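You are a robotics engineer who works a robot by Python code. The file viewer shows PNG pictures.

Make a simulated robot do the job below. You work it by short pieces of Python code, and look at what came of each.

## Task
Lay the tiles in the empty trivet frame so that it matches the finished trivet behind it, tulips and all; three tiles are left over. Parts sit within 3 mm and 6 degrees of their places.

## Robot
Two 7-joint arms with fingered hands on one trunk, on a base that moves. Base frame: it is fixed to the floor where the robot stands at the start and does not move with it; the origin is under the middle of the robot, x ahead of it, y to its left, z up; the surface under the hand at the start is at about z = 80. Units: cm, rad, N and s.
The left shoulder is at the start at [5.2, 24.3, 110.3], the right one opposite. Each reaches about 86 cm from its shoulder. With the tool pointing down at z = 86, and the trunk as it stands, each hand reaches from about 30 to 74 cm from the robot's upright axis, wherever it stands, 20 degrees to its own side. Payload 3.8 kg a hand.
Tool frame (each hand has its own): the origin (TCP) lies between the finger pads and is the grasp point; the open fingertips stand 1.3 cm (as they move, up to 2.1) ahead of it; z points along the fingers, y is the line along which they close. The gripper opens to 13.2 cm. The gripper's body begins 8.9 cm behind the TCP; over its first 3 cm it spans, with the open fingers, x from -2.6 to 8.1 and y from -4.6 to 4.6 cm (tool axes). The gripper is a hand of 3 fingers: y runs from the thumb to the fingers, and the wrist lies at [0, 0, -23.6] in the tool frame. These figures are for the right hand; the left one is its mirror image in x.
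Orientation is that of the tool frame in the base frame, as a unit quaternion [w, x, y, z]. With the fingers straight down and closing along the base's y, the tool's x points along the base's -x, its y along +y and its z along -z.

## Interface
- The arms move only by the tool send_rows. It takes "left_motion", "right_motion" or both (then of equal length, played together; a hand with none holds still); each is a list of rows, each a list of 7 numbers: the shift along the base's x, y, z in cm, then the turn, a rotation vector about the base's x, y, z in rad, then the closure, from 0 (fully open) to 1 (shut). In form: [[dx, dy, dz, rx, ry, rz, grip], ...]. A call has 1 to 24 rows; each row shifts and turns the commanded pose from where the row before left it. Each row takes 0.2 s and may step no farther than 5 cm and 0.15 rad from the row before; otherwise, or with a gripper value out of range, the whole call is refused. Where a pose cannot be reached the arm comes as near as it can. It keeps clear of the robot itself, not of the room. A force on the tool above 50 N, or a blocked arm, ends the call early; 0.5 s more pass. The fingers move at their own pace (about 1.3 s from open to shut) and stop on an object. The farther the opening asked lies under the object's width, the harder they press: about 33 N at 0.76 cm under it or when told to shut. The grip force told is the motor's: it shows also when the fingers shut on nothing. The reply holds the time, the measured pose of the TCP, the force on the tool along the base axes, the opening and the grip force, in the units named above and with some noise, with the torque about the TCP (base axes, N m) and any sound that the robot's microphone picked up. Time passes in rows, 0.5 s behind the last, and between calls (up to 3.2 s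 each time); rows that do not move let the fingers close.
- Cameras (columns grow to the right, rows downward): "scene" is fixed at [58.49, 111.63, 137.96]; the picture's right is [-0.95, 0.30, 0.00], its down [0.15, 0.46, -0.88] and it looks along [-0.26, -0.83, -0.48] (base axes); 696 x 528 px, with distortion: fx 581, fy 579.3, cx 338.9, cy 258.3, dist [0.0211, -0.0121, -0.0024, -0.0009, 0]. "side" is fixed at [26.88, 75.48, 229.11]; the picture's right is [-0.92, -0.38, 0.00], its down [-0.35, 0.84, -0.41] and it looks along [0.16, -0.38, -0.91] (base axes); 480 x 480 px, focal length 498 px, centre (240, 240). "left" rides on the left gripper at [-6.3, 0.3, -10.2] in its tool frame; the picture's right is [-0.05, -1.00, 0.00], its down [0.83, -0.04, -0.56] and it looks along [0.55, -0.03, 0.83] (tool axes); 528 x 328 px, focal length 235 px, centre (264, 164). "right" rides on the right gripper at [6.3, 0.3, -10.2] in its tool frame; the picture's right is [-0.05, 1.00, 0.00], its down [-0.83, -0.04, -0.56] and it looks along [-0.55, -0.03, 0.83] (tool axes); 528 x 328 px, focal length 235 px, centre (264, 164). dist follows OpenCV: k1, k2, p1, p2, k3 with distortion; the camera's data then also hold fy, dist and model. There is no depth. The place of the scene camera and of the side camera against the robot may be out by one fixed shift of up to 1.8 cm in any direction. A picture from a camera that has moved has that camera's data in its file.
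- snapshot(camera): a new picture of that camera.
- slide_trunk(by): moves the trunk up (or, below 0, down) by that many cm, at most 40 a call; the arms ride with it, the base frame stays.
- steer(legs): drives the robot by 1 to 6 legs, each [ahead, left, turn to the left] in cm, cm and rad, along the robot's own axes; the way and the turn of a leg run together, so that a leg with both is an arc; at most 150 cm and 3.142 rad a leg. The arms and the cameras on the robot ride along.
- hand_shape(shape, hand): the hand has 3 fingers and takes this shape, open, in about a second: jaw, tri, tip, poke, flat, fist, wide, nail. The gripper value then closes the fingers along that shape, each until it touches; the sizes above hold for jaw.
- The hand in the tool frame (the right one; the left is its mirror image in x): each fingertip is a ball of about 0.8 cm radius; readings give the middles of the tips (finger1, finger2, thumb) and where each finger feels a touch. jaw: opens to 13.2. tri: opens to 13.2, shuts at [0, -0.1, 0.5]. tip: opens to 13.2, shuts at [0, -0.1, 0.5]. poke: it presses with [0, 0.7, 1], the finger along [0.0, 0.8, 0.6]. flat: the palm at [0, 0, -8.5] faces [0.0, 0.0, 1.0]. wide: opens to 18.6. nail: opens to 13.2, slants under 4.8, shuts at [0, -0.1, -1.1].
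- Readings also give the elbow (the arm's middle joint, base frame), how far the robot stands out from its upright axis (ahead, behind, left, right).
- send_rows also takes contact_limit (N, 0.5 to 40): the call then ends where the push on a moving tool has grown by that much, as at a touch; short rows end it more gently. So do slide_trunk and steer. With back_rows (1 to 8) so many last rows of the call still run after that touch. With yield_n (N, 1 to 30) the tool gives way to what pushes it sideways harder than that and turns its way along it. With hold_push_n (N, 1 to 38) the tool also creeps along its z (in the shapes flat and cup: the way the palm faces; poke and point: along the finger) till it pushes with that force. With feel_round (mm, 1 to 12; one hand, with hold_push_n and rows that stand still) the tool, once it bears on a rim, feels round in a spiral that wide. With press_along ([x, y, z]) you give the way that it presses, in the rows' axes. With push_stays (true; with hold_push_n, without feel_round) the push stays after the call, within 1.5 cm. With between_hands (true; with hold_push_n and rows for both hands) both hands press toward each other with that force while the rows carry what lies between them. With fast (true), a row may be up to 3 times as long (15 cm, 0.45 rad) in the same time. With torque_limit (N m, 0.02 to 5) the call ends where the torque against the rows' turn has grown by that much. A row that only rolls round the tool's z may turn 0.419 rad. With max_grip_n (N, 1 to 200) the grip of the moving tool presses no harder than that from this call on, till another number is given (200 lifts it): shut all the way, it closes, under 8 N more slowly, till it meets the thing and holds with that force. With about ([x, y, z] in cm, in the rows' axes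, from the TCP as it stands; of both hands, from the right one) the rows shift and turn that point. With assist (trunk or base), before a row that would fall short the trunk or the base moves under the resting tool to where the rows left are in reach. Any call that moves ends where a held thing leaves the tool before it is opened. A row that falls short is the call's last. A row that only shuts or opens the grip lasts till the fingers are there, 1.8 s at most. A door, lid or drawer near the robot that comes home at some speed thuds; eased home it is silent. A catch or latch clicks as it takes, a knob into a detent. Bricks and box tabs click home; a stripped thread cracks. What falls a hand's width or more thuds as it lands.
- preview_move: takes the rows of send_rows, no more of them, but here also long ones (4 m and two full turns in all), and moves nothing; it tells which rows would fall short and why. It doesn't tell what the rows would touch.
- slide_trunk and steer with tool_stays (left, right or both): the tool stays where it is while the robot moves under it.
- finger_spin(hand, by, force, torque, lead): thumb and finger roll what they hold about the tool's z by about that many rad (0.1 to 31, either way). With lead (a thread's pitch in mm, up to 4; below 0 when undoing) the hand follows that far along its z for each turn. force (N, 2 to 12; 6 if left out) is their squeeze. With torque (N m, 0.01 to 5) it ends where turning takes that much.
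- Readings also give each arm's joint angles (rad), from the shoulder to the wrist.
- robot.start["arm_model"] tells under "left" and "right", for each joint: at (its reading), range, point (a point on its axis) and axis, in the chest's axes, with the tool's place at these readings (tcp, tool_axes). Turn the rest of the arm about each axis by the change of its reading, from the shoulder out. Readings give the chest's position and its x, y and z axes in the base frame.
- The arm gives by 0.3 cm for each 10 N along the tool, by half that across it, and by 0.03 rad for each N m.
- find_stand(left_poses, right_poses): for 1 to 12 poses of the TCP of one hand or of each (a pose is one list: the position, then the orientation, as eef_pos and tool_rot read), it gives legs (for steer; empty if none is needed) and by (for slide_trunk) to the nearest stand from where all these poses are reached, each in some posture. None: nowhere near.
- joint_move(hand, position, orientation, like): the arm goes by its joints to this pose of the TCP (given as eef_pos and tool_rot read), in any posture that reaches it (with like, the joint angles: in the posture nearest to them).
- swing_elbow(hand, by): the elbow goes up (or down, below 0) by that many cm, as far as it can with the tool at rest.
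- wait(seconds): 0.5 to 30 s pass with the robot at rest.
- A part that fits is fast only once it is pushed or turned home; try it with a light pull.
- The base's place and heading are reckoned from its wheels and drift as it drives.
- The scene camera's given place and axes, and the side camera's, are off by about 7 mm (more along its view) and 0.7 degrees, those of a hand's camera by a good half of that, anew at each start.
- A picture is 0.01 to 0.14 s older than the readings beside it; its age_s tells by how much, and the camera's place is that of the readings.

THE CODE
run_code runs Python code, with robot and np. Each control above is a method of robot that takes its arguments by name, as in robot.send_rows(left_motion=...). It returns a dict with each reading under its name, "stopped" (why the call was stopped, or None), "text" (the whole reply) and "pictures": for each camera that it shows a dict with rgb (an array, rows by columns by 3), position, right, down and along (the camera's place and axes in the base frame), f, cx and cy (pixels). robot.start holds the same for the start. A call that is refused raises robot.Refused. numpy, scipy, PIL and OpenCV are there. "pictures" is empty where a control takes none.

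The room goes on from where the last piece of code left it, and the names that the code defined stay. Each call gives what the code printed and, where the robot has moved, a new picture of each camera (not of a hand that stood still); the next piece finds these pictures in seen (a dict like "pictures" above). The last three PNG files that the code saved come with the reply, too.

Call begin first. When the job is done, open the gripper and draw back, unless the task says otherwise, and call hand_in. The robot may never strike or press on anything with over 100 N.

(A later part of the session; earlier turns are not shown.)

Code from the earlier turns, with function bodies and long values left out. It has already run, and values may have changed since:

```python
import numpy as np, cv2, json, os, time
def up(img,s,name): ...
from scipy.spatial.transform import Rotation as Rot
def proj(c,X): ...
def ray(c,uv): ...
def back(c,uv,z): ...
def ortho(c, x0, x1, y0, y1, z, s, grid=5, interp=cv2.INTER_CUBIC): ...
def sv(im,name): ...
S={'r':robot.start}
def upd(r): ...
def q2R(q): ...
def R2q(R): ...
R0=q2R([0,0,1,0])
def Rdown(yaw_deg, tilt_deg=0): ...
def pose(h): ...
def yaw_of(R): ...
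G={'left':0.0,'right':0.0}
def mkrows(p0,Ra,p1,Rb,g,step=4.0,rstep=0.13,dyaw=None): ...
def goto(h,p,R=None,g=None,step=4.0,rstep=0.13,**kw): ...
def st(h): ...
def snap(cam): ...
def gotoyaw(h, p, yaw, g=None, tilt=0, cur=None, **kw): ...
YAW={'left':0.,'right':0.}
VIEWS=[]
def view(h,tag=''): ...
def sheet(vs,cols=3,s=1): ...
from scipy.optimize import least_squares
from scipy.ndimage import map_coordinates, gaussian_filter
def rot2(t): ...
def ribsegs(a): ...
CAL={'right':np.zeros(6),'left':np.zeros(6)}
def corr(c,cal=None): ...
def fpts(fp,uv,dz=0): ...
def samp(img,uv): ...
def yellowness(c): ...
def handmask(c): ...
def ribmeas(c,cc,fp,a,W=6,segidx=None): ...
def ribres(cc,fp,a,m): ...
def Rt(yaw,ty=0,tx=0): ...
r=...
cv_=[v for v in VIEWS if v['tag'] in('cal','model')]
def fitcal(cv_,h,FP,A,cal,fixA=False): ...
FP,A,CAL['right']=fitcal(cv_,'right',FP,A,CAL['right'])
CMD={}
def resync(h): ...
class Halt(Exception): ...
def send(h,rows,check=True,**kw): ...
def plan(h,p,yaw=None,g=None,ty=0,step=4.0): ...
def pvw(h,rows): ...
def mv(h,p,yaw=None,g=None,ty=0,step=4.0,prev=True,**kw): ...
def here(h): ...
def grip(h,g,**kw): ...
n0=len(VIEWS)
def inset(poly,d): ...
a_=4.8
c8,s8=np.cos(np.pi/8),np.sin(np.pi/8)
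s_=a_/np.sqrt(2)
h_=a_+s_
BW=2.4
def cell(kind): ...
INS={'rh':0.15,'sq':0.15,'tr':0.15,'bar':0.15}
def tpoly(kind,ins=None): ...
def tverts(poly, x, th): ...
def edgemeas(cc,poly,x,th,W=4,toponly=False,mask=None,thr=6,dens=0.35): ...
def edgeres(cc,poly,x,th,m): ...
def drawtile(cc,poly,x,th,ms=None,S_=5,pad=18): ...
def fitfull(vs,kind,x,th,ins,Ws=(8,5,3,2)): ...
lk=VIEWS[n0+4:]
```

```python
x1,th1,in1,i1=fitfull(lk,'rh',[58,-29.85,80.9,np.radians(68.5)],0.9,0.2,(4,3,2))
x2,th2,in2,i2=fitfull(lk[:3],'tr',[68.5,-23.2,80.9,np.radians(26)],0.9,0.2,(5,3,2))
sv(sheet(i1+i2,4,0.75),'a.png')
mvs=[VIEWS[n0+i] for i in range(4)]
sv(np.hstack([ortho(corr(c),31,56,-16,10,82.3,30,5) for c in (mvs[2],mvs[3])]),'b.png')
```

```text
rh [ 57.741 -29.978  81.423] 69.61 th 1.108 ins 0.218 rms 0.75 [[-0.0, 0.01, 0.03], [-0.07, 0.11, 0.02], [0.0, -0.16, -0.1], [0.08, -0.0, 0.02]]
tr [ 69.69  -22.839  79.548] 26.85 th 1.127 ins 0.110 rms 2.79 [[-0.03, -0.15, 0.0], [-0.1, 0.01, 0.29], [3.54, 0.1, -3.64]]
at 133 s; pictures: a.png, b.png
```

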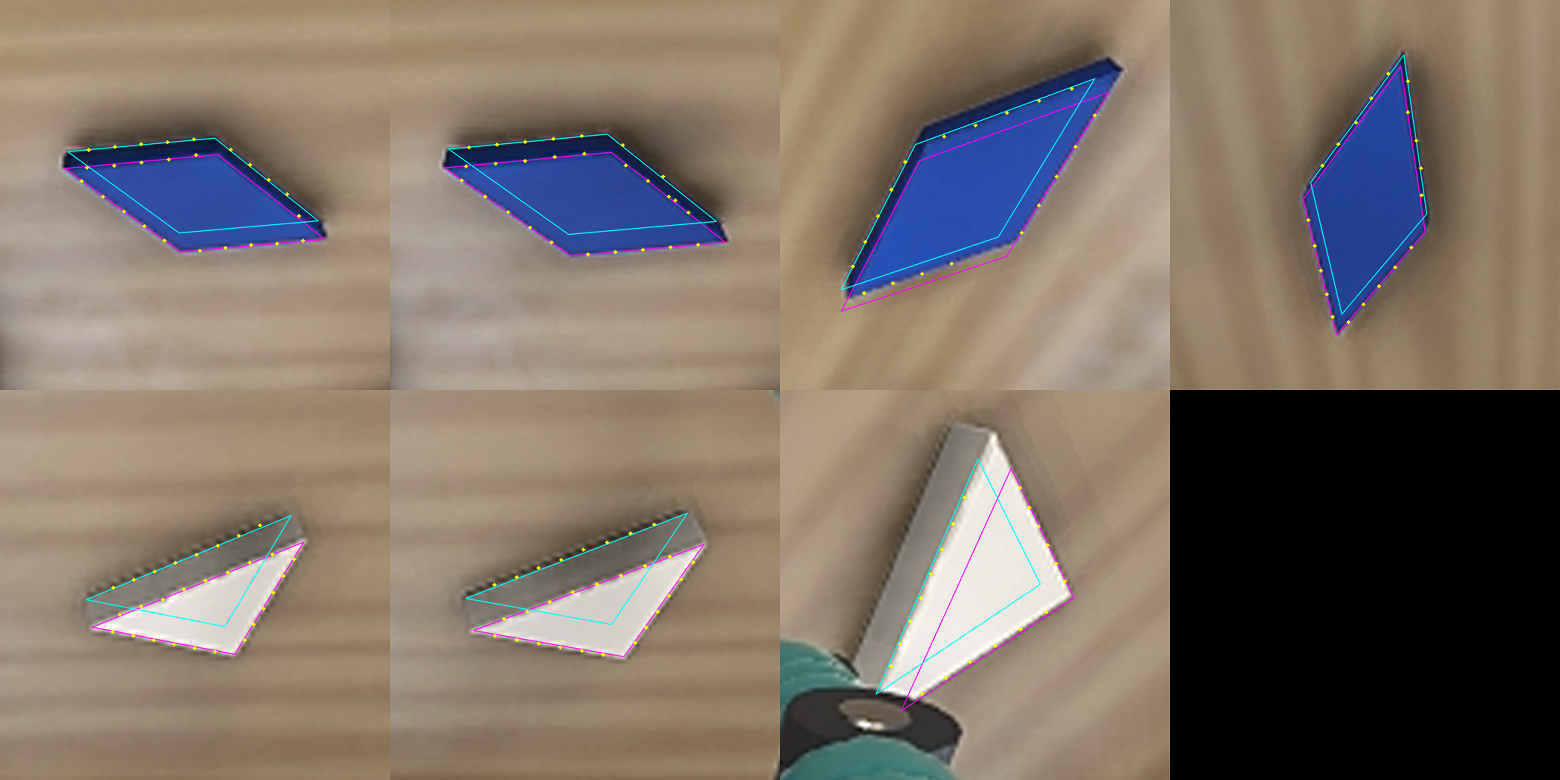

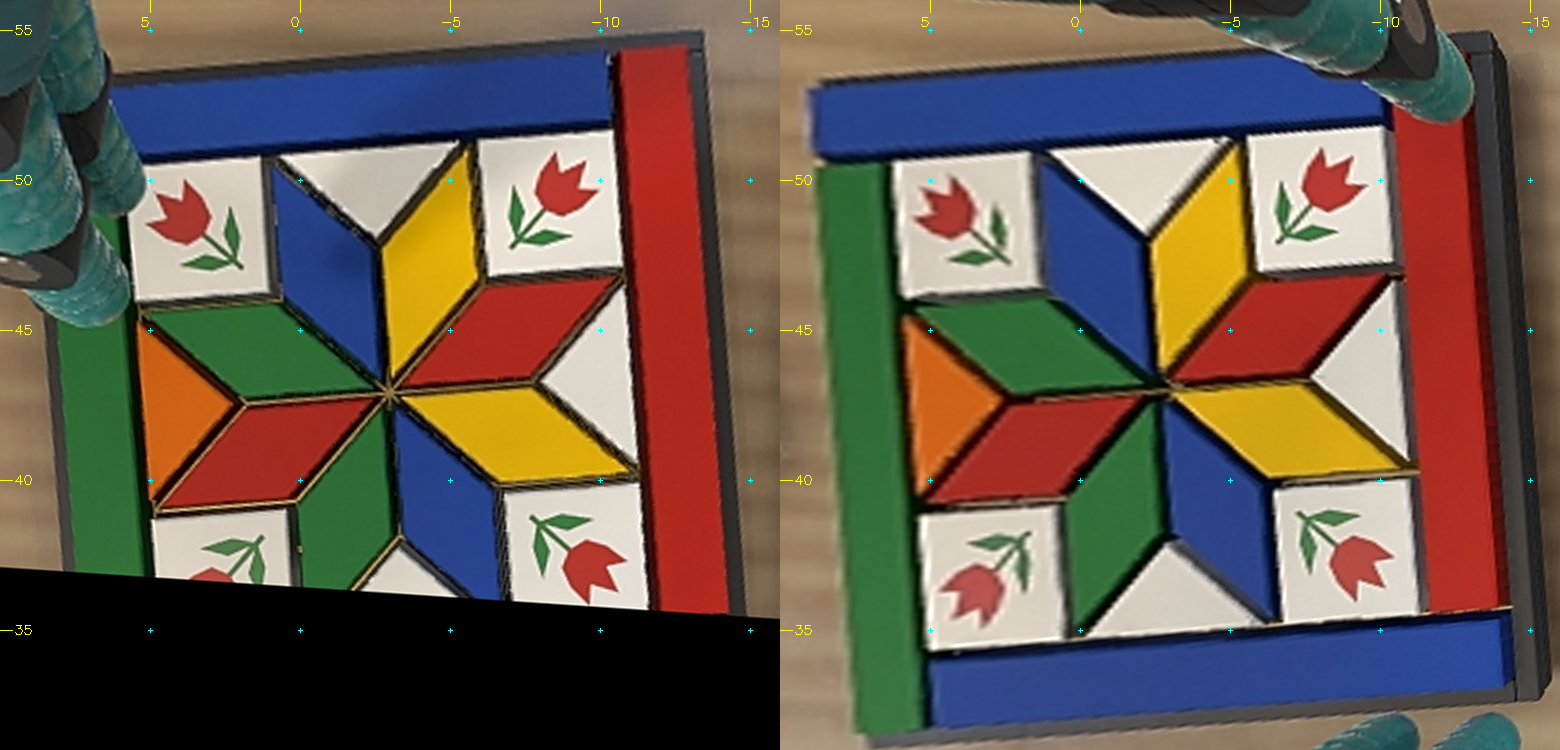

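```python
def coarse(cc,poly,x,th,rng=0.8,stp=0.08,arng=8,astp=2,toponly=False,sig=1.0,cap=25):
    img=cc['rgb'].astype(float); hm=handmask(cc)
    gx=np.stack([gaussian_filter(img[...,k],sig,order=(0,1)) for k in range(3)],-1); gy=np.stack([gaussian_filter(img[...,k],sig,order=(1,0)) for k in range(3)],-1)
    gx[hm>0]=0; gy[hm>0]=0
    g=np.arange(-rng,rng+1e-6,stp); D=np.stack(np.meshgrid(g,g,[0],indexing='ij'),-1).reshape(-1,3); best=(-1,None); n=len(poly)
    for da in np.radians(np.arange(-arng,arng+1e-6,astp)):
        xx=np.array(x,float); xx[3]+=da; top,bot=tverts(poly,xx,th); Pn=[];N=[];Wt=[]
        for i in range(n):
            j=(i+1)%n; e=top[j]-top[i]; vis=np.cross(e,top[i]-bot[i])@(cc['position']-top[i])>0
            k=int(np.clip(np.linalg.norm(e)*2,4,16))
            for V,w in ([(top,1)] if (toponly or not vis) else [(top,0.6),(bot,0.8)]):
                u=proj(cc,V[[i,j]]); d=u[1]-u[0]; d/=np.linalg.norm(d)
                for t in np.linspace(.08,.92,k): Pn.append(V[i]+t*e); N.append([-d[1],d[0]]); Wt.append(w)
        Pn=np.array(Pn);N=np.array(N);Wt=np.array(Wt)
        uv=proj(cc,Pn[None]+D[:,None]); ok=(uv[...,0]>1)&(uv[...,0]<img.shape[1]-1)&(uv[...,1]>1)&(uv[...,1]<img.shape[0]-1)
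        ui=np.clip(uv[...,0].astype(int),0,img.shape[1]-1); vi=np.clip(uv[...,1].astype(int),0,img.shape[0]-1)
        gg=np.linalg.norm(gx[vi,ui]*N[None,:,0:1]+gy[vi,ui]*N[None,:,1:2],axis=-1)
        sc=(np.tanh(gg/cap)*ok*Wt).sum(1)/Wt.sum(); k=sc.argmax()
        if sc[k]>best[0]: xx[:3]+=D[k]; best=(sc[k],xx)
    return best[1],best[0]
def fitfull(vs,kind,x,th,ins,Ws=(2.5,2,2),toponly=False):
    ccs=[corr(c) for c in vs]; n=len(vs)
    xs=np.array([coarse(cc,tpoly(kind,ins),x,th,toponly=toponly,rng=0.8 if not toponly else 0.3,stp=0.06)[0] for cc in ccs]); x=xs.mean(0); d=(xs-x)[:,:3]
    for W in Ws:
        ms=[edgemeas(cc,tpoly(kind,ins),x+np.r_[d[i],0],th,W,toponly) for i,cc in enumerate(ccs)]
        def f(p):
            dd=p[6:].reshape(n,3)
            return np.concatenate([edgeres(cc,tpoly(kind,p[5]),p[:4]+np.r_[dd[i],0],p[4],m)/0.3 for i,(cc,m) in enumerate(zip(ccs,ms))]+[dd.ravel()/0.06,[(p[4]-1)/0.3]])
        s=least_squares(f,np.r_[x,th,ins,d.ravel()],loss='soft_l1',f_scale=1.5)
        x=s.x[:4]; th=s.x[4]; ins=s.x[5]; d=s.x[6:].reshape(n,3)
    print(kind,np.round(x[:3],3),round(np.degrees(x[3]),2),'th %.3f ins %.3f'%(th,ins),'rms',round(s.fun.std()*0.3,2),np.round(d,2).tolist())
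    return x,th,ins,[drawtile(cc,tpoly(kind,ins),x+np.r_[d[i],0],th,m) for i,(cc,m) in enumerate(zip(ccs,ms))]
x1,th1,in1,i1=fitfull(lk,'rh',[58,-29.85,81,np.radians(68.5)],1,0.18)
x2,th2,in2,i2=fitfull(lk[:3],'tr',[68.5,-23.2,81,np.radians(26)],1,0.18)
x3,th3,in3,i3=fitfull(mvs,'sq',[49.2,-8.2,82.3,np.radians(4)],1,0.18,toponly=True)
sv(sheet(i1+i2+i3,4,0.75),'a.png')
```

```text
rh [ 57.865 -29.835  81.093] 69.97 th 1.150 ins 0.182 rms 0.21 [[0.07, -0.09, 0.0], [-0.01, 0.01, 0.03], [-0.06, 0.06, -0.02], [0.01, 0.01, -0.01]]
tr [ 68.087 -23.434  81.079] 26.79 th 1.072 ins 0.170 rms 0.15 [[0.05, -0.09, 0.01], [0.0, 0.02, 0.04], [-0.05, 0.05, -0.06]]
sq [49.161 -8.303 82.71 ] 4.23 th 1.000 ins 0.183 rms 0.11 [[-0.05, 0.01, -0.01], [0.07, 0.01, 0.08], [-0.05, -0.01, -0.02], [0.03, -0.01, -0.03]]
at 133 s; pictures: a.png
```

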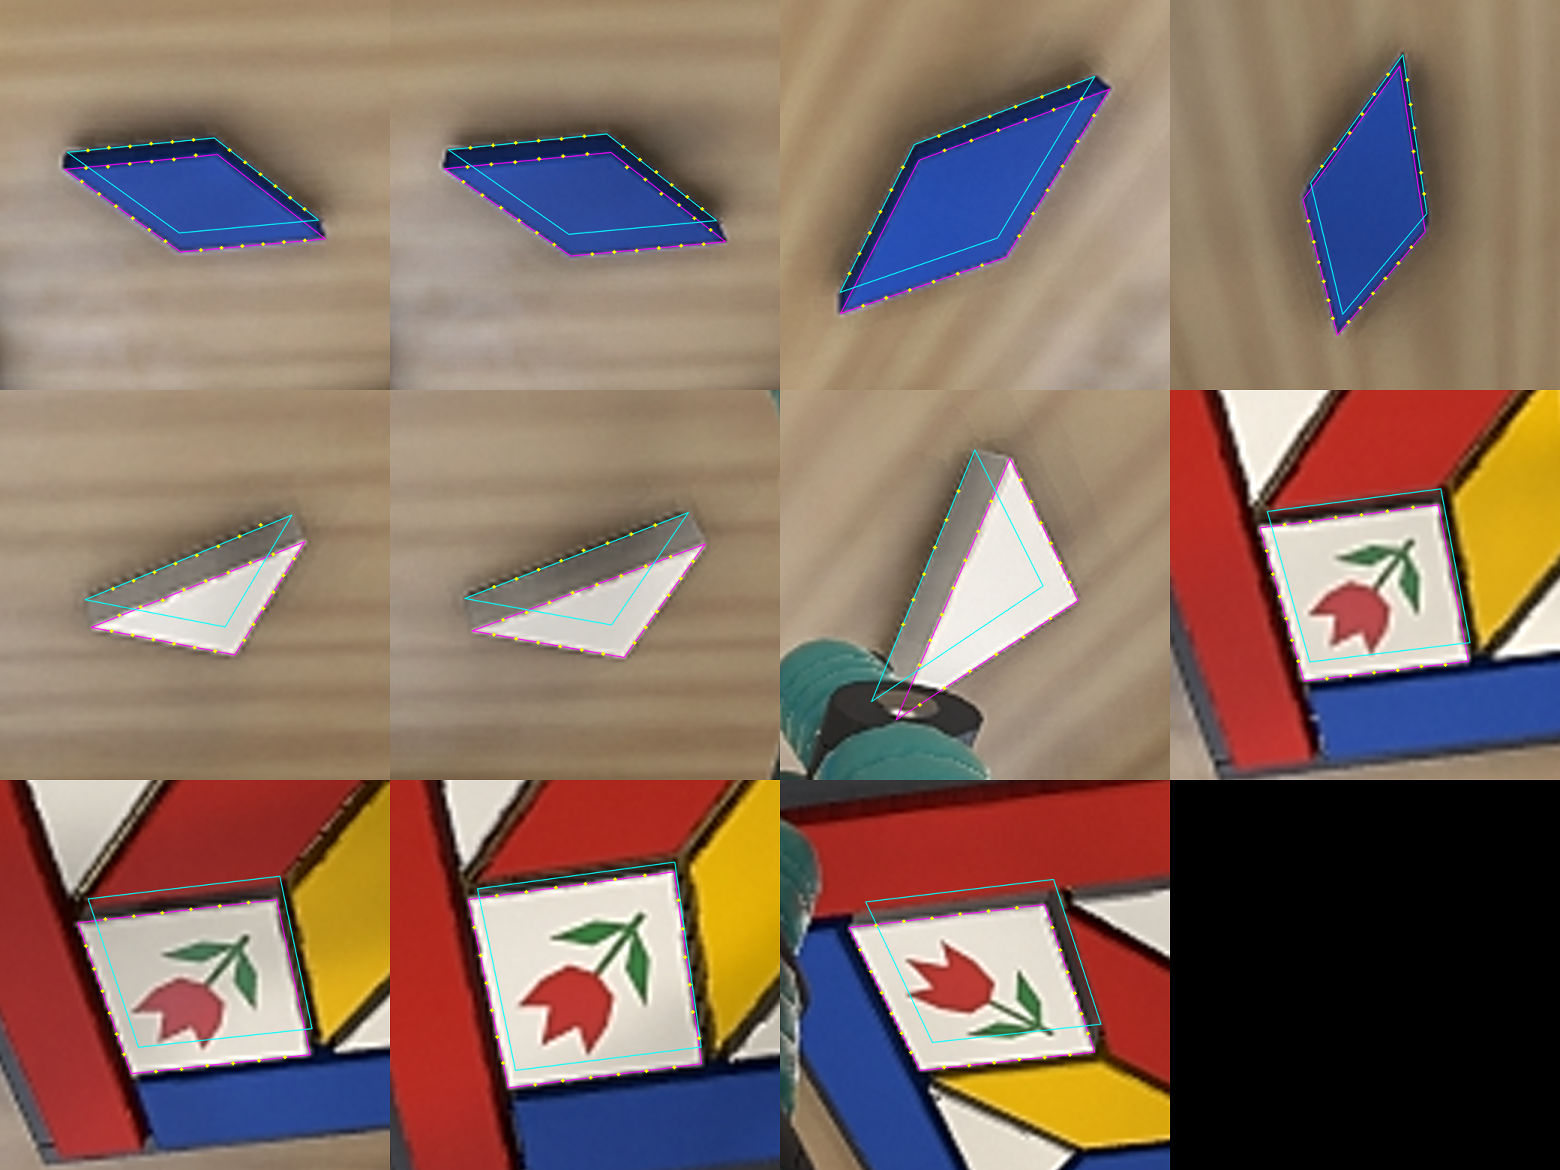

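```python
INS={'rh':0.18,'sq':0.18,'tr':0.18,'bar':0.18}; TH=1.1; ZT=79.98
def gap2g(w): return float(np.clip(1-w/13.0,0,1))
grip('right',gap2g(4.4))
mv('right',[53,-22,86],0)
mv('right',[53,-22,82.2],0); st('right'); print(S['r']['right_fingertips'])
c=view('right','touch')
r=send('right',[[0,0,-0.1,0,0,0,G['right']]]*14,check=False,contact_limit=2)
print(r['stopped']); st('right'); print(r['right_fingertips'])
r=upd(robot.wait(seconds=1)); st('right')
c=view('right','touch'); cc=corr(c); p,R=pose('right')
im=cv2.resize(c['rgb'],None,fx=3,fy=3,interpolation=cv2.INTER_CUBIC)
for t in r['right_fingertips']:
    X=p+R.apply(t); u=proj(cc,X); rad=0.8*cc['f']/((X-cc['position'])@cc['along'])
    cv2.circle(im,(int(u[0]*3),int(u[1]*3)),int(rad*3),(255,0,0),1)
sv(im,'a.png')
mv('right',[53,-22,86],0)
```

```text
right pos [ 53.07 -21.91  82.05] yaw -0.1 z [ 0.002 -0.002 -1.   ] gap 4.51 gf 0.2 F [-0.9, -0.3, 0.8] q [1.511, 1.075, -1.138, 1.66, 1.452, -1.499, -0.656] elb [32.43, -43.66, 108.18] base [0.23, -0.2, -0.003]
[[1.19, 2.98, 0.57], [-1.15, 3.06, 0.54], [0.07, -3.18, 0.36]]
stopped in row 10 (right hand): the force on the tool changed by as much as was asked; the commanded pose now lies on the row's line, as far along as the tool got
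right pos [ 53.   -21.92  81.37] yaw -0.1 z [ 0.002 -0.002 -1.   ] gap 4.52 gf 0.0 F [0.6, -0.3, 0.4] q [1.501, 1.07, -1.14, 1.655, 1.443, -1.489, -0.658] elb [32.55, -43.21, 107.89] base [0.23, -0.2, -0.003]
[[1.19, 2.98, 0.57], [-1.15, 3.06, 0.54], [0.07, -3.18, 0.36]]
right pos [ 53.01 -21.91  81.38] yaw -0.1 z [ 0.002 -0.002 -1.   ] gap 4.55 gf 0.0 F [0.0, -0.6, -0.6] q [1.501, 1.07, -1.141, 1.655, 1.443, -1.489, -0.658] elb [32.55, -43.21, 107.89] base [0.23, -0.2, -0.003]
at 143 s; pictures: scene, right, side, a.png
```

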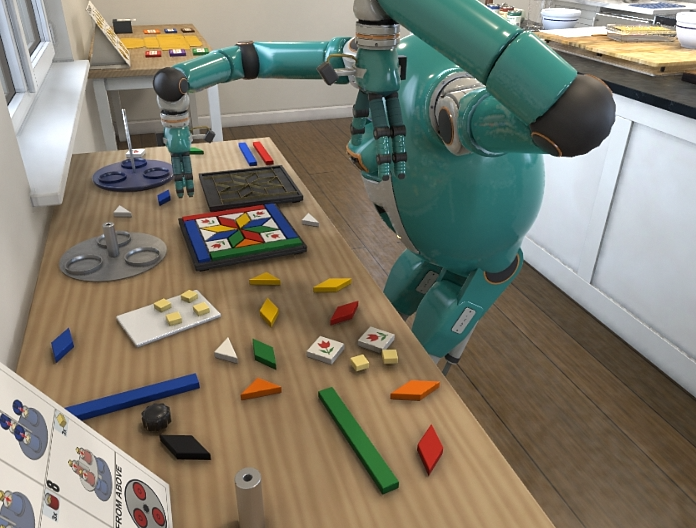

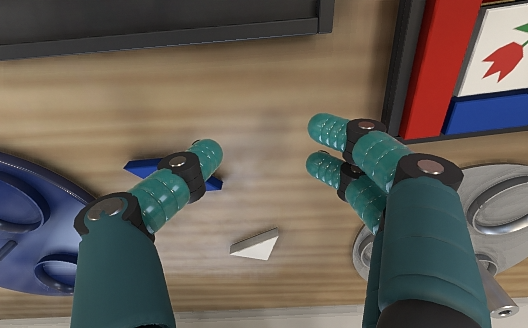

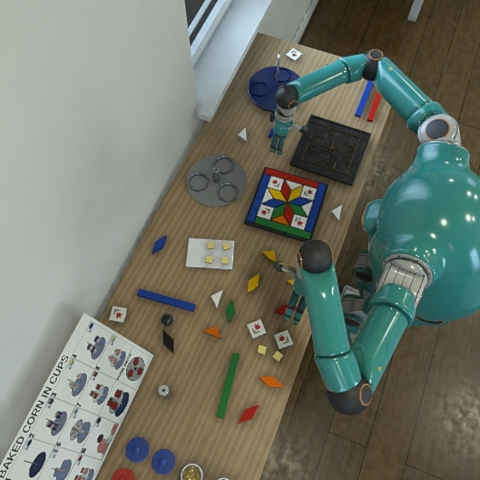

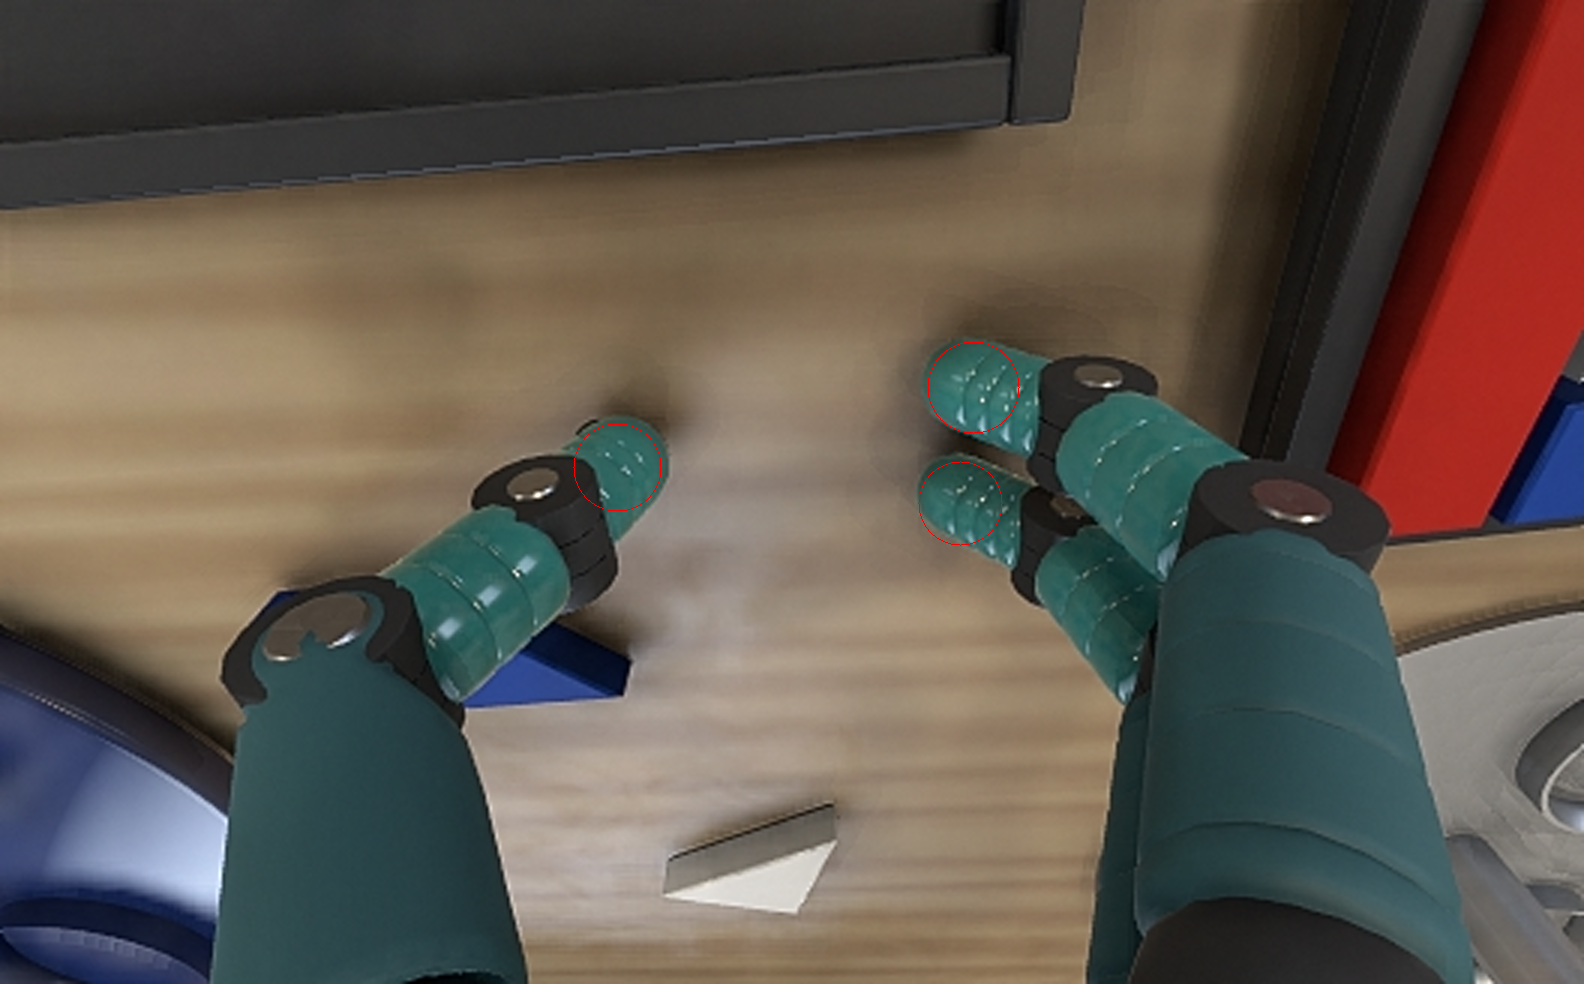

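```python
MOUNT={}
def setmount(h):
    vs=[v for v in VIEWS if v['hand']==h]; ts=[];Rs=[]
    for v in vs:
        p,R=v['tcp']; cc=corr(v); ts.append(R.inv().apply(cc['position']-p)); Rs.append((R.inv()*Rot.from_matrix(np.stack([cc['right'],cc['down'],cc['along']],1))).as_quat())
    MOUNT[h]=(np.mean(ts,0),Rot.from_quat(Rs).mean()); print(h,MOUNT[h][0],np.std(ts,0),len(vs))
setmount('right')
def toolof(cc):
    t,Rm=MOUNT[cc['hand']]; R=Rot.from_matrix(np.stack([cc['right'],cc['down'],cc['along']],1))*Rm.inv()
    return cc['position']-R.apply(t),R
def wrap(a,per=360): return (a+per/2)%per-per/2
def fittile(cc,kind,x0,rng=0.8,arng=8,toponly=False,free=False,zs=0.1,tl=0.02,Ws=(2.5,2,1.5)):
    poly=tpoly(kind); x0=np.array(x0,float)
    x,sc=coarse(cc,poly,x0,TH,rng=rng,stp=max(0.05,rng/12),arng=arng,astp=1.0 if kind=='bar' else 2,toponly=toponly) if rng>0 else (x0.copy(),0)
    if len(x)==4: x=np.r_[x,0,0]; x0=np.r_[x0,0,0]
    if not free: zs=0.003; tl=0.0005
    for W in Ws:
        m=edgemeas(cc,poly,x,TH,W,toponly)
        s=least_squares(lambda p:np.r_[edgeres(cc,poly,p,TH,m)/0.25,(p[2]-x0[2])/zs,(p[4:6]-x0[4:6])/tl,(p[:2]-x[:2])/1.0,(p[3]-x[3])/0.3],x,loss='soft_l1',f_scale=1.5); x=s.x
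    e=edgeres(cc,poly,x,TH,m)
    info=dict(n=len(m),rms=round(float(np.sqrt(np.mean(e**2))),2) if len(e) else 9,sc=round(float(sc),2),edges=sorted(set(m[:,0].astype(int).tolist())))
    return x,info,drawtile(cc,poly,x,TH,m)
def fx(x): return '[%.2f %.2f %.2f | %.1f deg | tilt %.1f %.1f]'%(x[0],x[1],x[2],*np.degrees(np.r_[x[3:],0,0][:3]))
def x2T(x): return np.array(x[:3]),Rot.from_rotvec([x[4],x[5],0])*Rot.from_euler('z',x[3])
def T2x(p,R):
    z=R.apply([0,0,1]); ax=np.cross([0,0,1],z); n=np.linalg.norm(ax); rv=ax/n*np.arcsin(n) if n>1e-9 else np.zeros(3)
    return np.r_[p,(Rot.from_rotvec(rv).inv()*R).as_rotvec()[2],rv[:2]]
def inhand(cc,x):
    # tile pose in the level hand frame (ex, ey, up)
    p,R=toolof(cc); Rh=R*R0.inv(); tp,tR=x2T(x); return T2x(Rh.inv().apply(tp-p),Rh.inv()*tR)
def fromhand(cc,xh):
    p,R=toolof(cc); Rh=R*R0.inv(); tp,tR=x2T(xh); return T2x(p+Rh.apply(tp),Rh*tR)
def rel(h,d,rv=(0,0,0),g=None,step=2.0,**kw):
    n=int(max(1,np.ceil(np.linalg.norm(d)/step),np.ceil(np.linalg.norm(rv)/0.12)))
    YAW[h]+=np.degrees(rv[2])
    return send(h,[list(map(float,[*(np.array(d)/n),*(np.array(rv)/n),G[h] if g is None else g]))]*n,**kw)
def look(h,tag=''):
    c=view(h,tag); return corr(c)
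# grip: tile angle in hand (deg), TCP offset from the tile origin in hand axes, width
GR={'rh+':('rh',22.5,(0.35,0.05),3.03),'rh-':('rh',-22.5,(-0.35,0.05),3.03),'sq':('sq',0,(0,0.05),4.44),'bar':('bar',0,(0,0.05),2.05),'tr':('tr',90,(0,0.0),2.6)}
def gpose(x,gname,yaw_hint,sym):
    kind,al,off,w=GR[gname]; yaw=np.degrees(x[3])-al; yaw=yaw_hint+wrap(yaw-yaw_hint,sym)
    return x[:2]+rot2(np.radians(yaw))@np.array(off),yaw
h='right'; x=np.r_[x1[:2],81.09,x1[3]]
xy,yaw=gpose(x,'rh+',45,180); print(xy,yaw)
mv(h,[*xy,84],yaw,g=gap2g(4.6))
cc=look(h); x,info,im1=fittile(cc,'rh',x,0.4,4); print(fx(x),info,fx(inhand(cc,x)))
xy,yaw=gpose(x,'rh+',45,180); p,R=toolof(cc)
rel(h,np.r_[xy,81.68]-p,(Rt(yaw)*R.inv()).as_rotvec(),step=1)
cc=look(h); x,info,im2=fittile(cc,'rh',x,0.3,4); print(fx(x),info,fx(inhand(cc,x))); st(h)
sv(np.hstack([im1,im2]),'a.png')
```

```text
right [  6.61910521   0.30176724 -10.51553586] [0.08801089 0.09449012 0.08502868] 35
[ 58.06509376 -29.54284815] 47.466769569322636
[57.79 -29.79 81.09 | 70.1 deg | tilt 0.0 0.0] {'n': 30, 'rms': 0.21, 'sc': 0.75, 'edges': [0, 1, 2, 3]} [-0.56 0.15 -2.94 | 22.5 deg | tilt -0.3 0.1]
[57.75 -30.00 81.09 | 70.0 deg | tilt -0.0 0.0] {'n': 30, 'rms': 0.58, 'sc': 0.76, 'edges': [0, 1, 2, 3]} [-0.39 -0.16 -0.48 | 22.4 deg | tilt -0.1 -0.2]
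right pos [ 57.81 -29.51  81.77] yaw 47.5 z [-0.001 -0.003 -1.   ] gap 4.73 gf 0.2 F [0.0, -0.1, -0.3] q [1.517, 1.107, -1.138, 1.393, 1.494, -1.477, -1.78] elb [32.1, -44.18, 108.57] base [0.23, -0.2, -0.003]
at 147 s; pictures: scene, right, side, a.png
```

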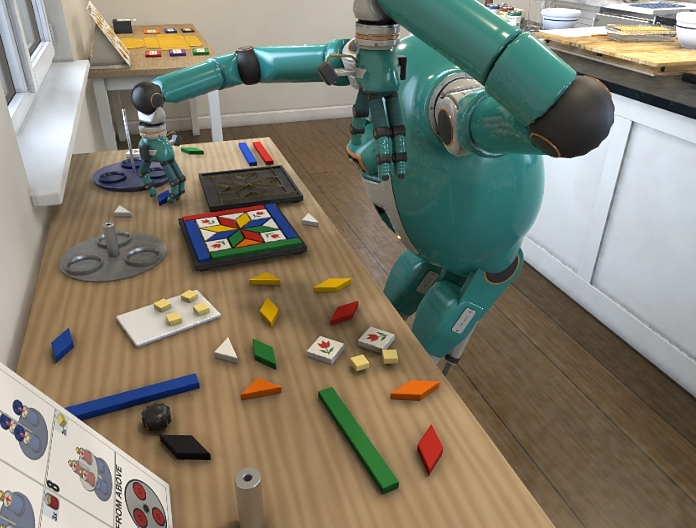

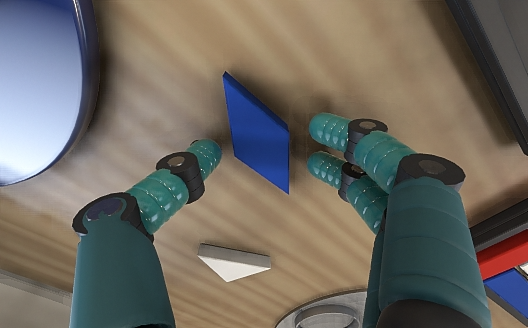

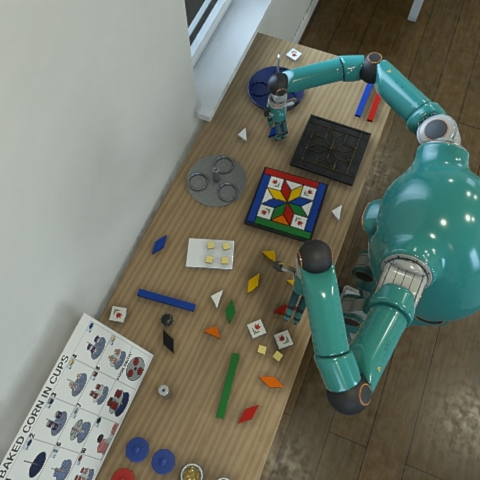

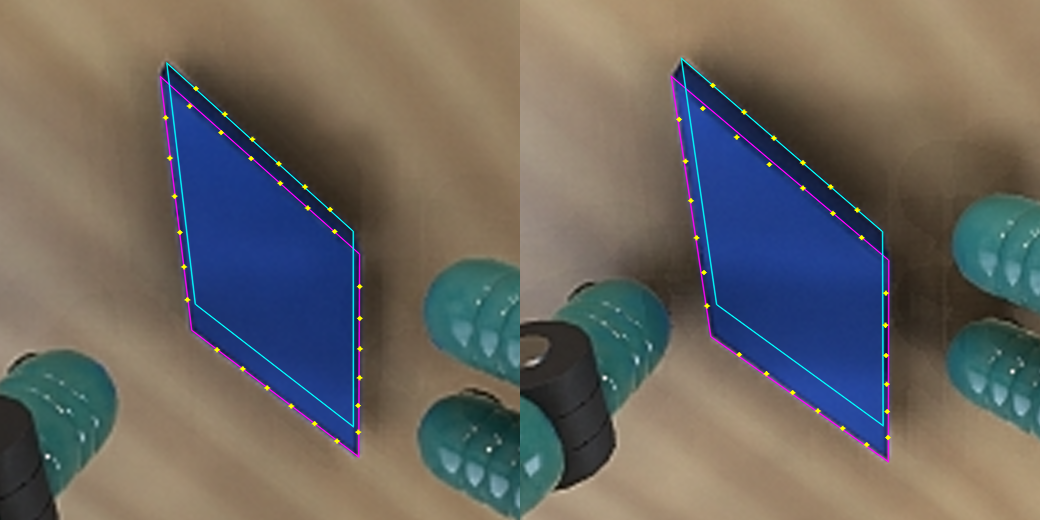

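```python
def fit2(cc,kind,x0,rng=0.5,arng=6,zs=0.1,tl=0.002,toponly=False):
    return fittile(cc,kind,x0,rng,arng,toponly,True,zs,tl)
x,info,im1=fit2(cc,'rh',np.r_[x[:2],81.09,x[3]]); xh=inhand(cc,x); print(fx(xh),info)
r=grip(h,1.0,max_grip_n=5); r=send(h,[[0,0,0,0,0,0,1.0]]*3); print(r['text'])
cc=look(h); x,info,im2=fit2(cc,'rh',fromhand(cc,xh),tl=0.03); xh=inhand(cc,x); print(fx(xh),info)
rel(h,[0,0,3],step=0.8)
cc=look(h); x,info,im3=fit2(cc,'rh',fromhand(cc,xh),tl=0.03); xh=inhand(cc,x); print(fx(xh),info); st(h); print(S['r']['right_fingertips'])
sv(np.hstack([im1,im2,im3]),'a.png')
```

```text
[-0.32 -0.17 -0.63 | 22.4 deg | tilt -0.0 -0.2] {'n': 30, 'rms': 0.44, 'sc': 0.75, 'edges': [0, 1, 2, 3]}
clock: 149.3
left_eef_pos: [27.31, 34.56, 110.5]
left_tool_rot: [0.001, -0.001, 1.0, -0.001]
left_ft_force: [0.1, -0.3, -1.3]
left_mean force: [-0.01, 0.07, -0.26]
left_ft_torque: [0.02, 0.0, 0.0]
left_finger_gap: 13.2
left_grasp_force: 0.0
left_shape: jaw
left_fingertips: [[-1.17, 7.48, 0.51], [1.19, 7.47, 0.47], [0.0, -7.45, 0.44]]
left_joint angles: [0.255, 1.819, 0.906, 2.187, -0.887, 2.005, -0.599]
left_elbow: [10.61, 55.1, 120.04]
right_eef_pos: [57.81, -29.5, 81.78]
right_tool_rot: [-0.001, -0.403, 0.915, -0.001]
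right_ft_force: [0.0, -0.2, 0.2]
right_mean force: [0.11, 0.24, 0.35]
right_ft_torque: [-0.03, -0.01, 0.01]
right_finger_gap: 2.68
right_grasp_force: 4.9
right_shape: jaw
right_fingertips: [[1.22, 1.99, 0.55], [-1.18, 2.02, 0.55], [0.05, -2.25, 0.41]]
right_touch: [[0.95, 1.39, 0.47], [-1.16, 1.42, 0.51], [0.0, -1.76, 0.61]]
right_joint angles: [1.517, 1.107, -1.138, 1.393, 1.494, -1.477, -1.78]
right_elbow: [32.1, -44.18, 108.57]
right joints allow a turn about the tool's z of: [4.712, -1.222]
trunk travel left (down, up): [-41.5, 6.6]
robot x, y, heading: [0.23, -0.2, -0.003]
stands out: [63.4, 28.0, 61.9, 50.8]
chest position: [2.87, 0.03, 111.63]
chest axes: [[0.9284, 0.0, -0.3716], [0.0, 1.0, 0.0], [0.3716, 0.0, 0.9284]]
[-0.33 -0.10 -0.54 | 22.0 deg | tilt 1.5 0.8] {'n': 22, 'rms': 0.29, 'sc': 0.54, 'edges': [0, 1, 2, 3]}
[-0.30 -0.11 -0.54 | 21.6 deg | tilt 2.6 1.9] {'n': 22, 'rms': 0.17, 'sc': 0.62, 'edges': [0, 1, 2, 3]}
right pos [ 57.65 -29.38  84.68] yaw 47.5 z [-0.001 -0.003 -1.   ] gap 2.68 gf 5.2 F [1.3, 0.4, 0.6] q [1.55, 1.133, -1.114, 1.421, 1.517, -1.531, -1.77] elb [31.84, -44.61, 110.06] base [0.23, -0.2, -0.003]
[[1.22, 1.99, 0.55], [-1.18, 2.02, 0.55], [0.05, -2.25, 0.41]]
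at 152 s; pictures: scene, right, side, a.png
```

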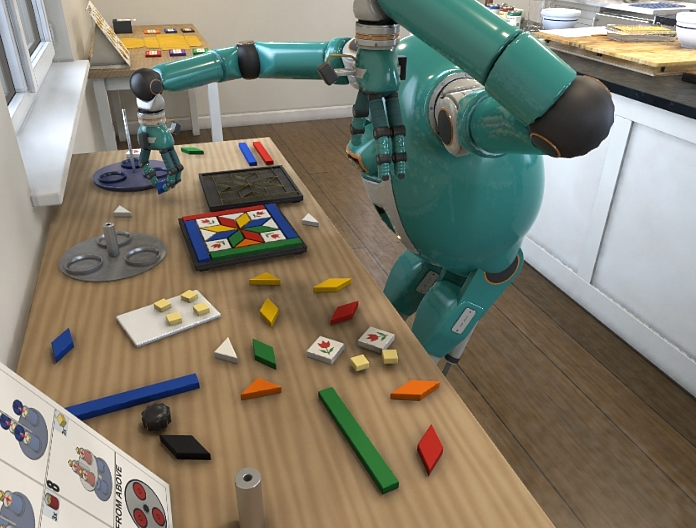

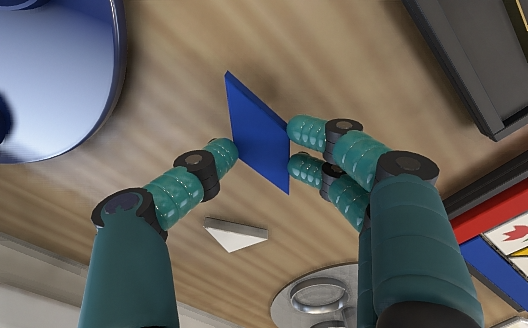

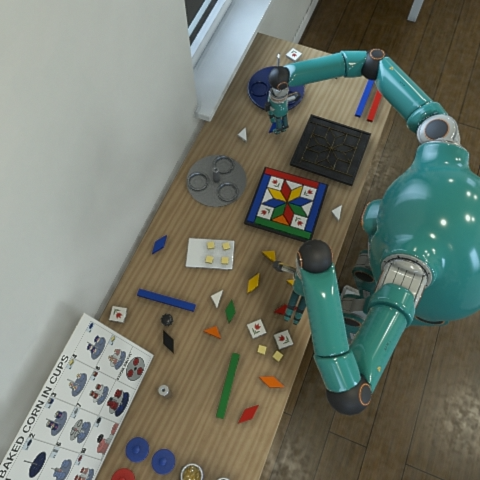

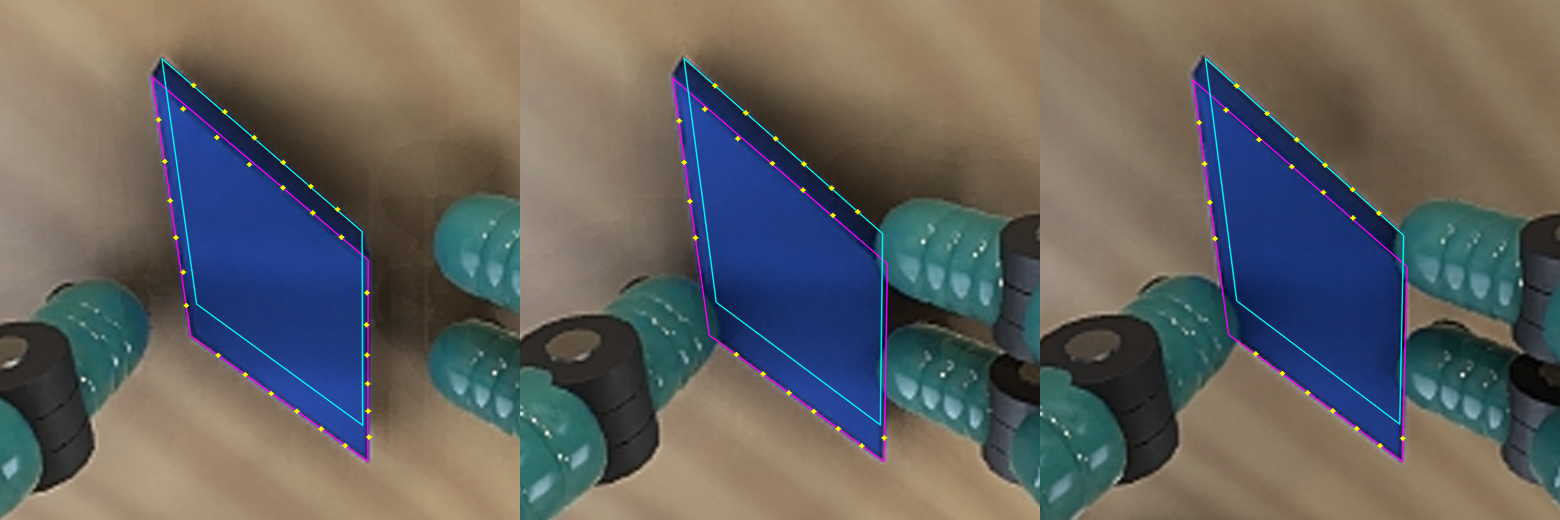

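```python
vs=lk+VIEWS[-4:-2]
x1,th1,in1,i1=fitfull(vs,'rh',[57.85,-29.85,81.1,np.radians(70)],1.15,0.18)
a=VIEWS[-1]['rgb'][60:205,205:330]; b=VIEWS[-3]['rgb'][60:205,205:330]; d=VIEWS[-1]['rgb'][205:265,190:285]
sv(np.hstack([cv2.resize(k,None,fx=6,fy=6,interpolation=cv2.INTER_NEAREST) for k in (a,b)]),'a.png')
sv(sheet(i1,3),'b.png')
```

```text
rh [ 57.849 -29.84   81.063] 70.05 th 1.178 ins 0.184 rms 0.24 [[0.1, -0.09, 0.01], [0.01, 0.01, 0.04], [-0.03, 0.06, -0.01], [0.03, 0.03, -0.0], [-0.06, 0.05, 0.05], [-0.04, -0.11, -0.13]]
at 152 s; pictures: a.png, b.png
```

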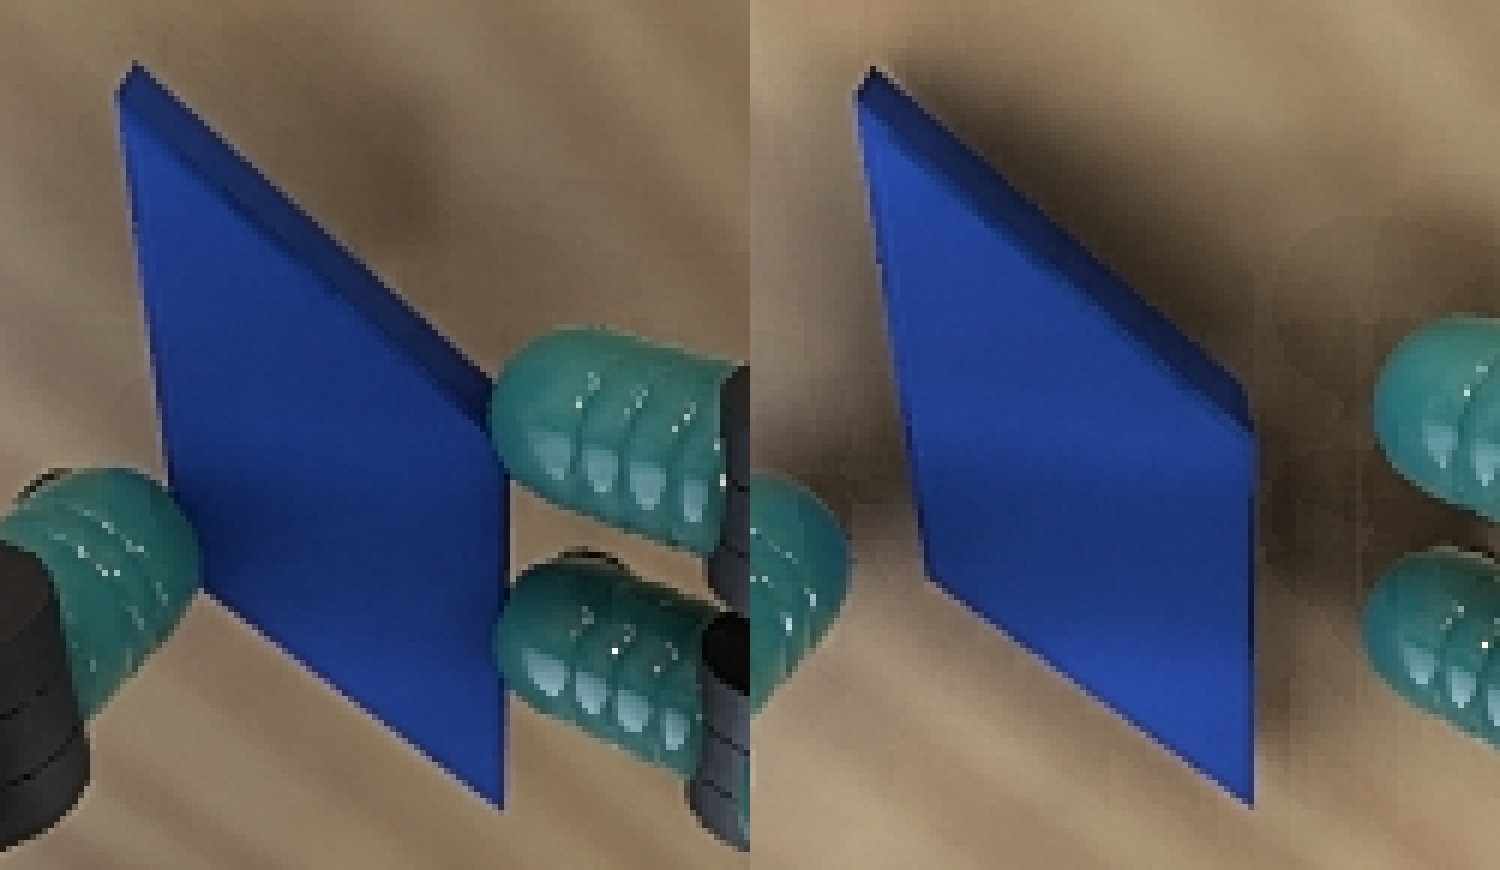

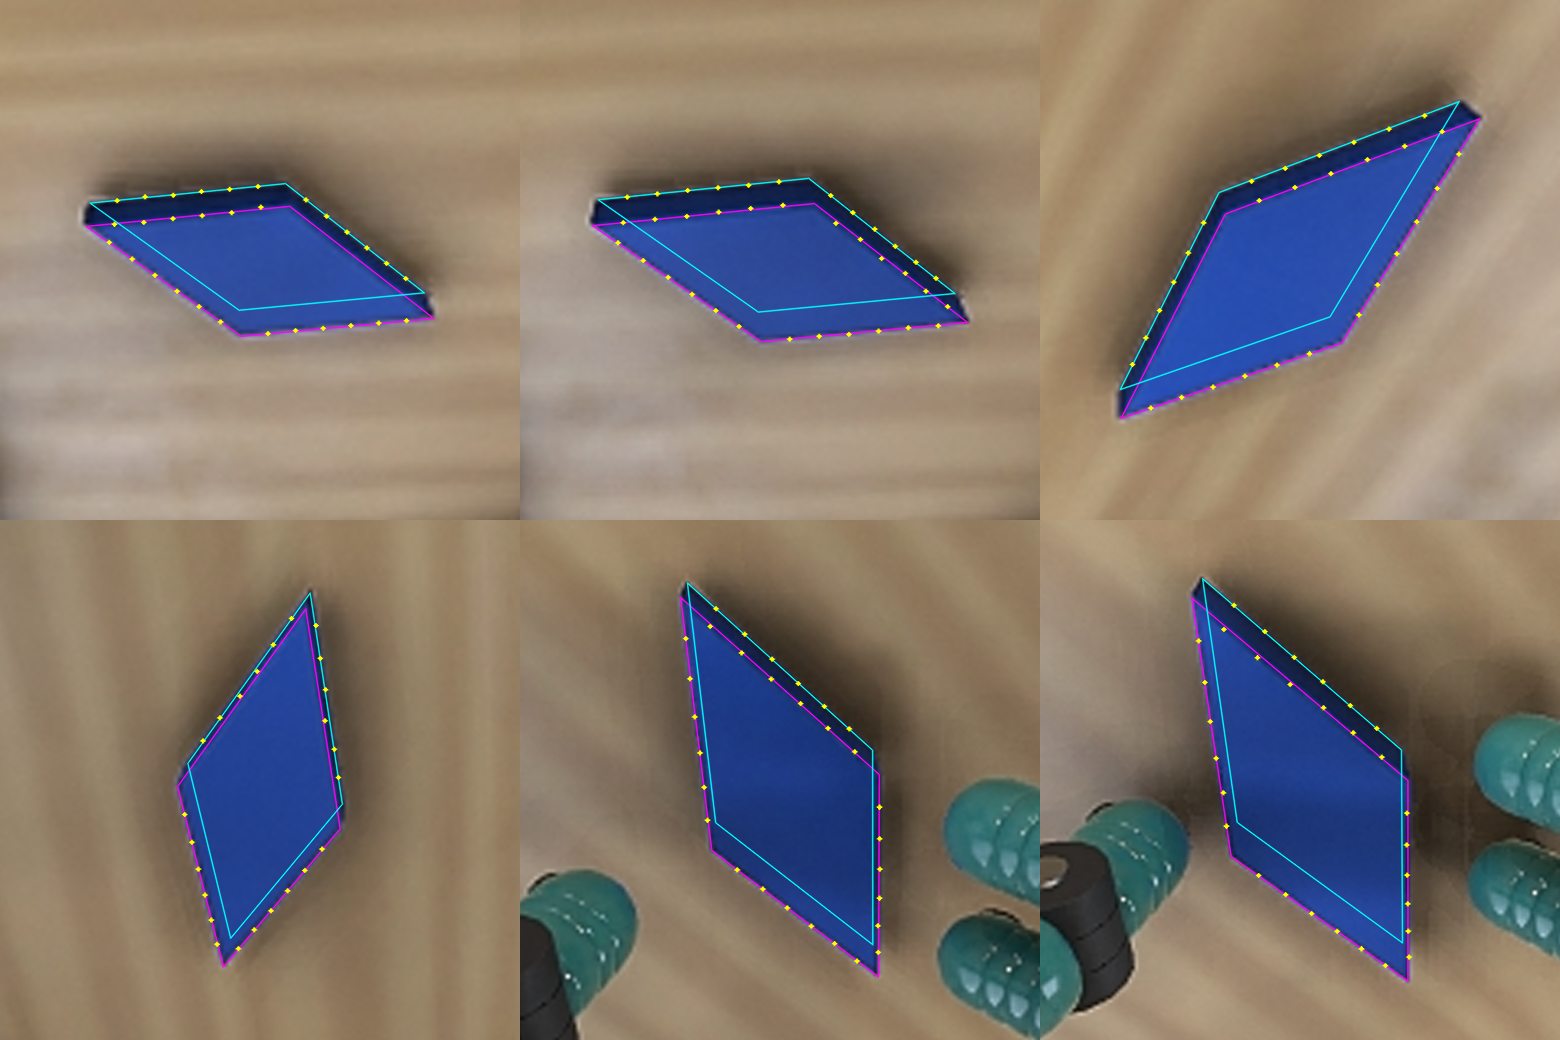

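```python
_em=edgemeas
def edgemeas(cc,poly,x,th,W=4,toponly=False,mask=None,thr=6,dens=0.35):
    m=_em(cc,poly,x,th,W,toponly,mask,thr,dens)
    if toponly or len(m)==0: return m
    top,bot=tverts(poly,x,th); n=len(poly)
    vis=np.array([np.cross(top[(i+1)%n]-top[i],top[i]-bot[i])@(cc['position']-top[i])>0 for i in range(n)])
    return m[~(vis[m[:,0].astype(int)]&(m[:,2]==0))]
x1,th1,in1,i1=fitfull(vs,'rh',[57.85,-29.85,81.1,np.radians(70)],1.1,0.18)
x2,th2,in2,i2=fitfull(lk[:3],'tr',[68.1,-23.4,81.1,np.radians(26)],1.1,0.18)
for v in VIEWS[-3:]:
    cc=corr(v); x,info,im=fit2(cc,'rh',fromhand(cc,np.r_[xh[:4],0,0]),tl=0.01); print(fx(inhand(cc,x)),info)
CELLS={}
for k,col in enumerate(['blue','green','red','green','blue','yellow','red','yellow']):
    t=np.radians(22.5+45*k); CELLS['R%d'%k]=('rh',col,a_*c8*np.array([np.cos(t),np.sin(t)]),t)
rin=a_*(2-np.sqrt(2))/2
for k,col in enumerate(['white','orange','white','white']):
    t=k*np.pi/2; CELLS['T%d'%k]=('tr',col,rot2(t)@[h_-rin,0],t+np.pi)
for k in range(4):
    t=k*np.pi/2; CELLS['S%d'%k]=('sq','tulip',rot2(t)@[h_-a_/2,h_-a_/2],t)
for k,col in enumerate(['blue','green','blue','red']):
    t=k*np.pi/2; CELLS['B%d'%k]=('bar',col,rot2(t)@[h_+BW/2,BW/2],t+np.pi/2)
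def cellpose(name,fp,dz=0.8):
    kind,col,uv,t=CELLS[name]; return np.r_[fpts(fp,uv,dz),t+fp[3],0,0]
tg=cellpose('R0',FP); yaw=np.degrees(tg[3]-xh[3]); xy=tg[:2]-rot2(np.radians(yaw))@xh[:2]
mv(h,np.r_[here(h)[:2],88]); mv(h,[*xy,88],yaw); c1=look(h); mv(h,[*xy,84.6],yaw); cc=look(h); st(h)
im=cv2.resize(cc['rgb'],None,fx=3,fy=3,interpolation=cv2.INTER_CUBIC)
sv(im,'a.png')
```

```text
rh [ 57.846 -29.839  81.062] 69.95 th 1.160 ins 0.182 rms 0.18 [[0.09, -0.09, 0.02], [0.02, 0.02, 0.05], [-0.03, 0.05, -0.02], [0.03, 0.03, -0.01], [-0.06, 0.04, 0.05], [-0.04, -0.12, -0.12]]
tr [ 68.032 -23.444  81.168] 26.73 th 1.141 ins 0.202 rms 0.15 [[0.06, -0.08, 0.01], [0.0, 0.01, 0.03], [-0.06, 0.06, -0.04]]
[-0.34 -0.17 -0.62 | 22.4 deg | tilt 0.3 -0.5] {'n': 24, 'rms': 0.22, 'sc': 0.74, 'edges': [0, 1, 2, 3]}
[-0.36 -0.10 -0.54 | 21.9 deg | tilt 0.2 -0.1] {'n': 17, 'rms': 0.09, 'sc': 0.54, 'edges': [0, 1, 2, 3]}
[-0.36 -0.11 -0.56 | 21.6 deg | tilt 0.2 -0.2] {'n': 17, 'rms': 0.06, 'sc': 0.61, 'edges': [0, 1, 2, 3]}
right pos [ 41.01 -27.72  84.53] yaw 1.8 z [ 0.  0. -1.] gap 2.68 gf 4.8 F [-0.1, 0.1, 0.6] q [1.365, 1.466, -1.058, 2.166, 1.522, -1.433, -0.56] elb [23.58, -51.98, 112.49] base [0.23, -0.2, -0.003]
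at 156 s; pictures: scene, right, side, a.png
```

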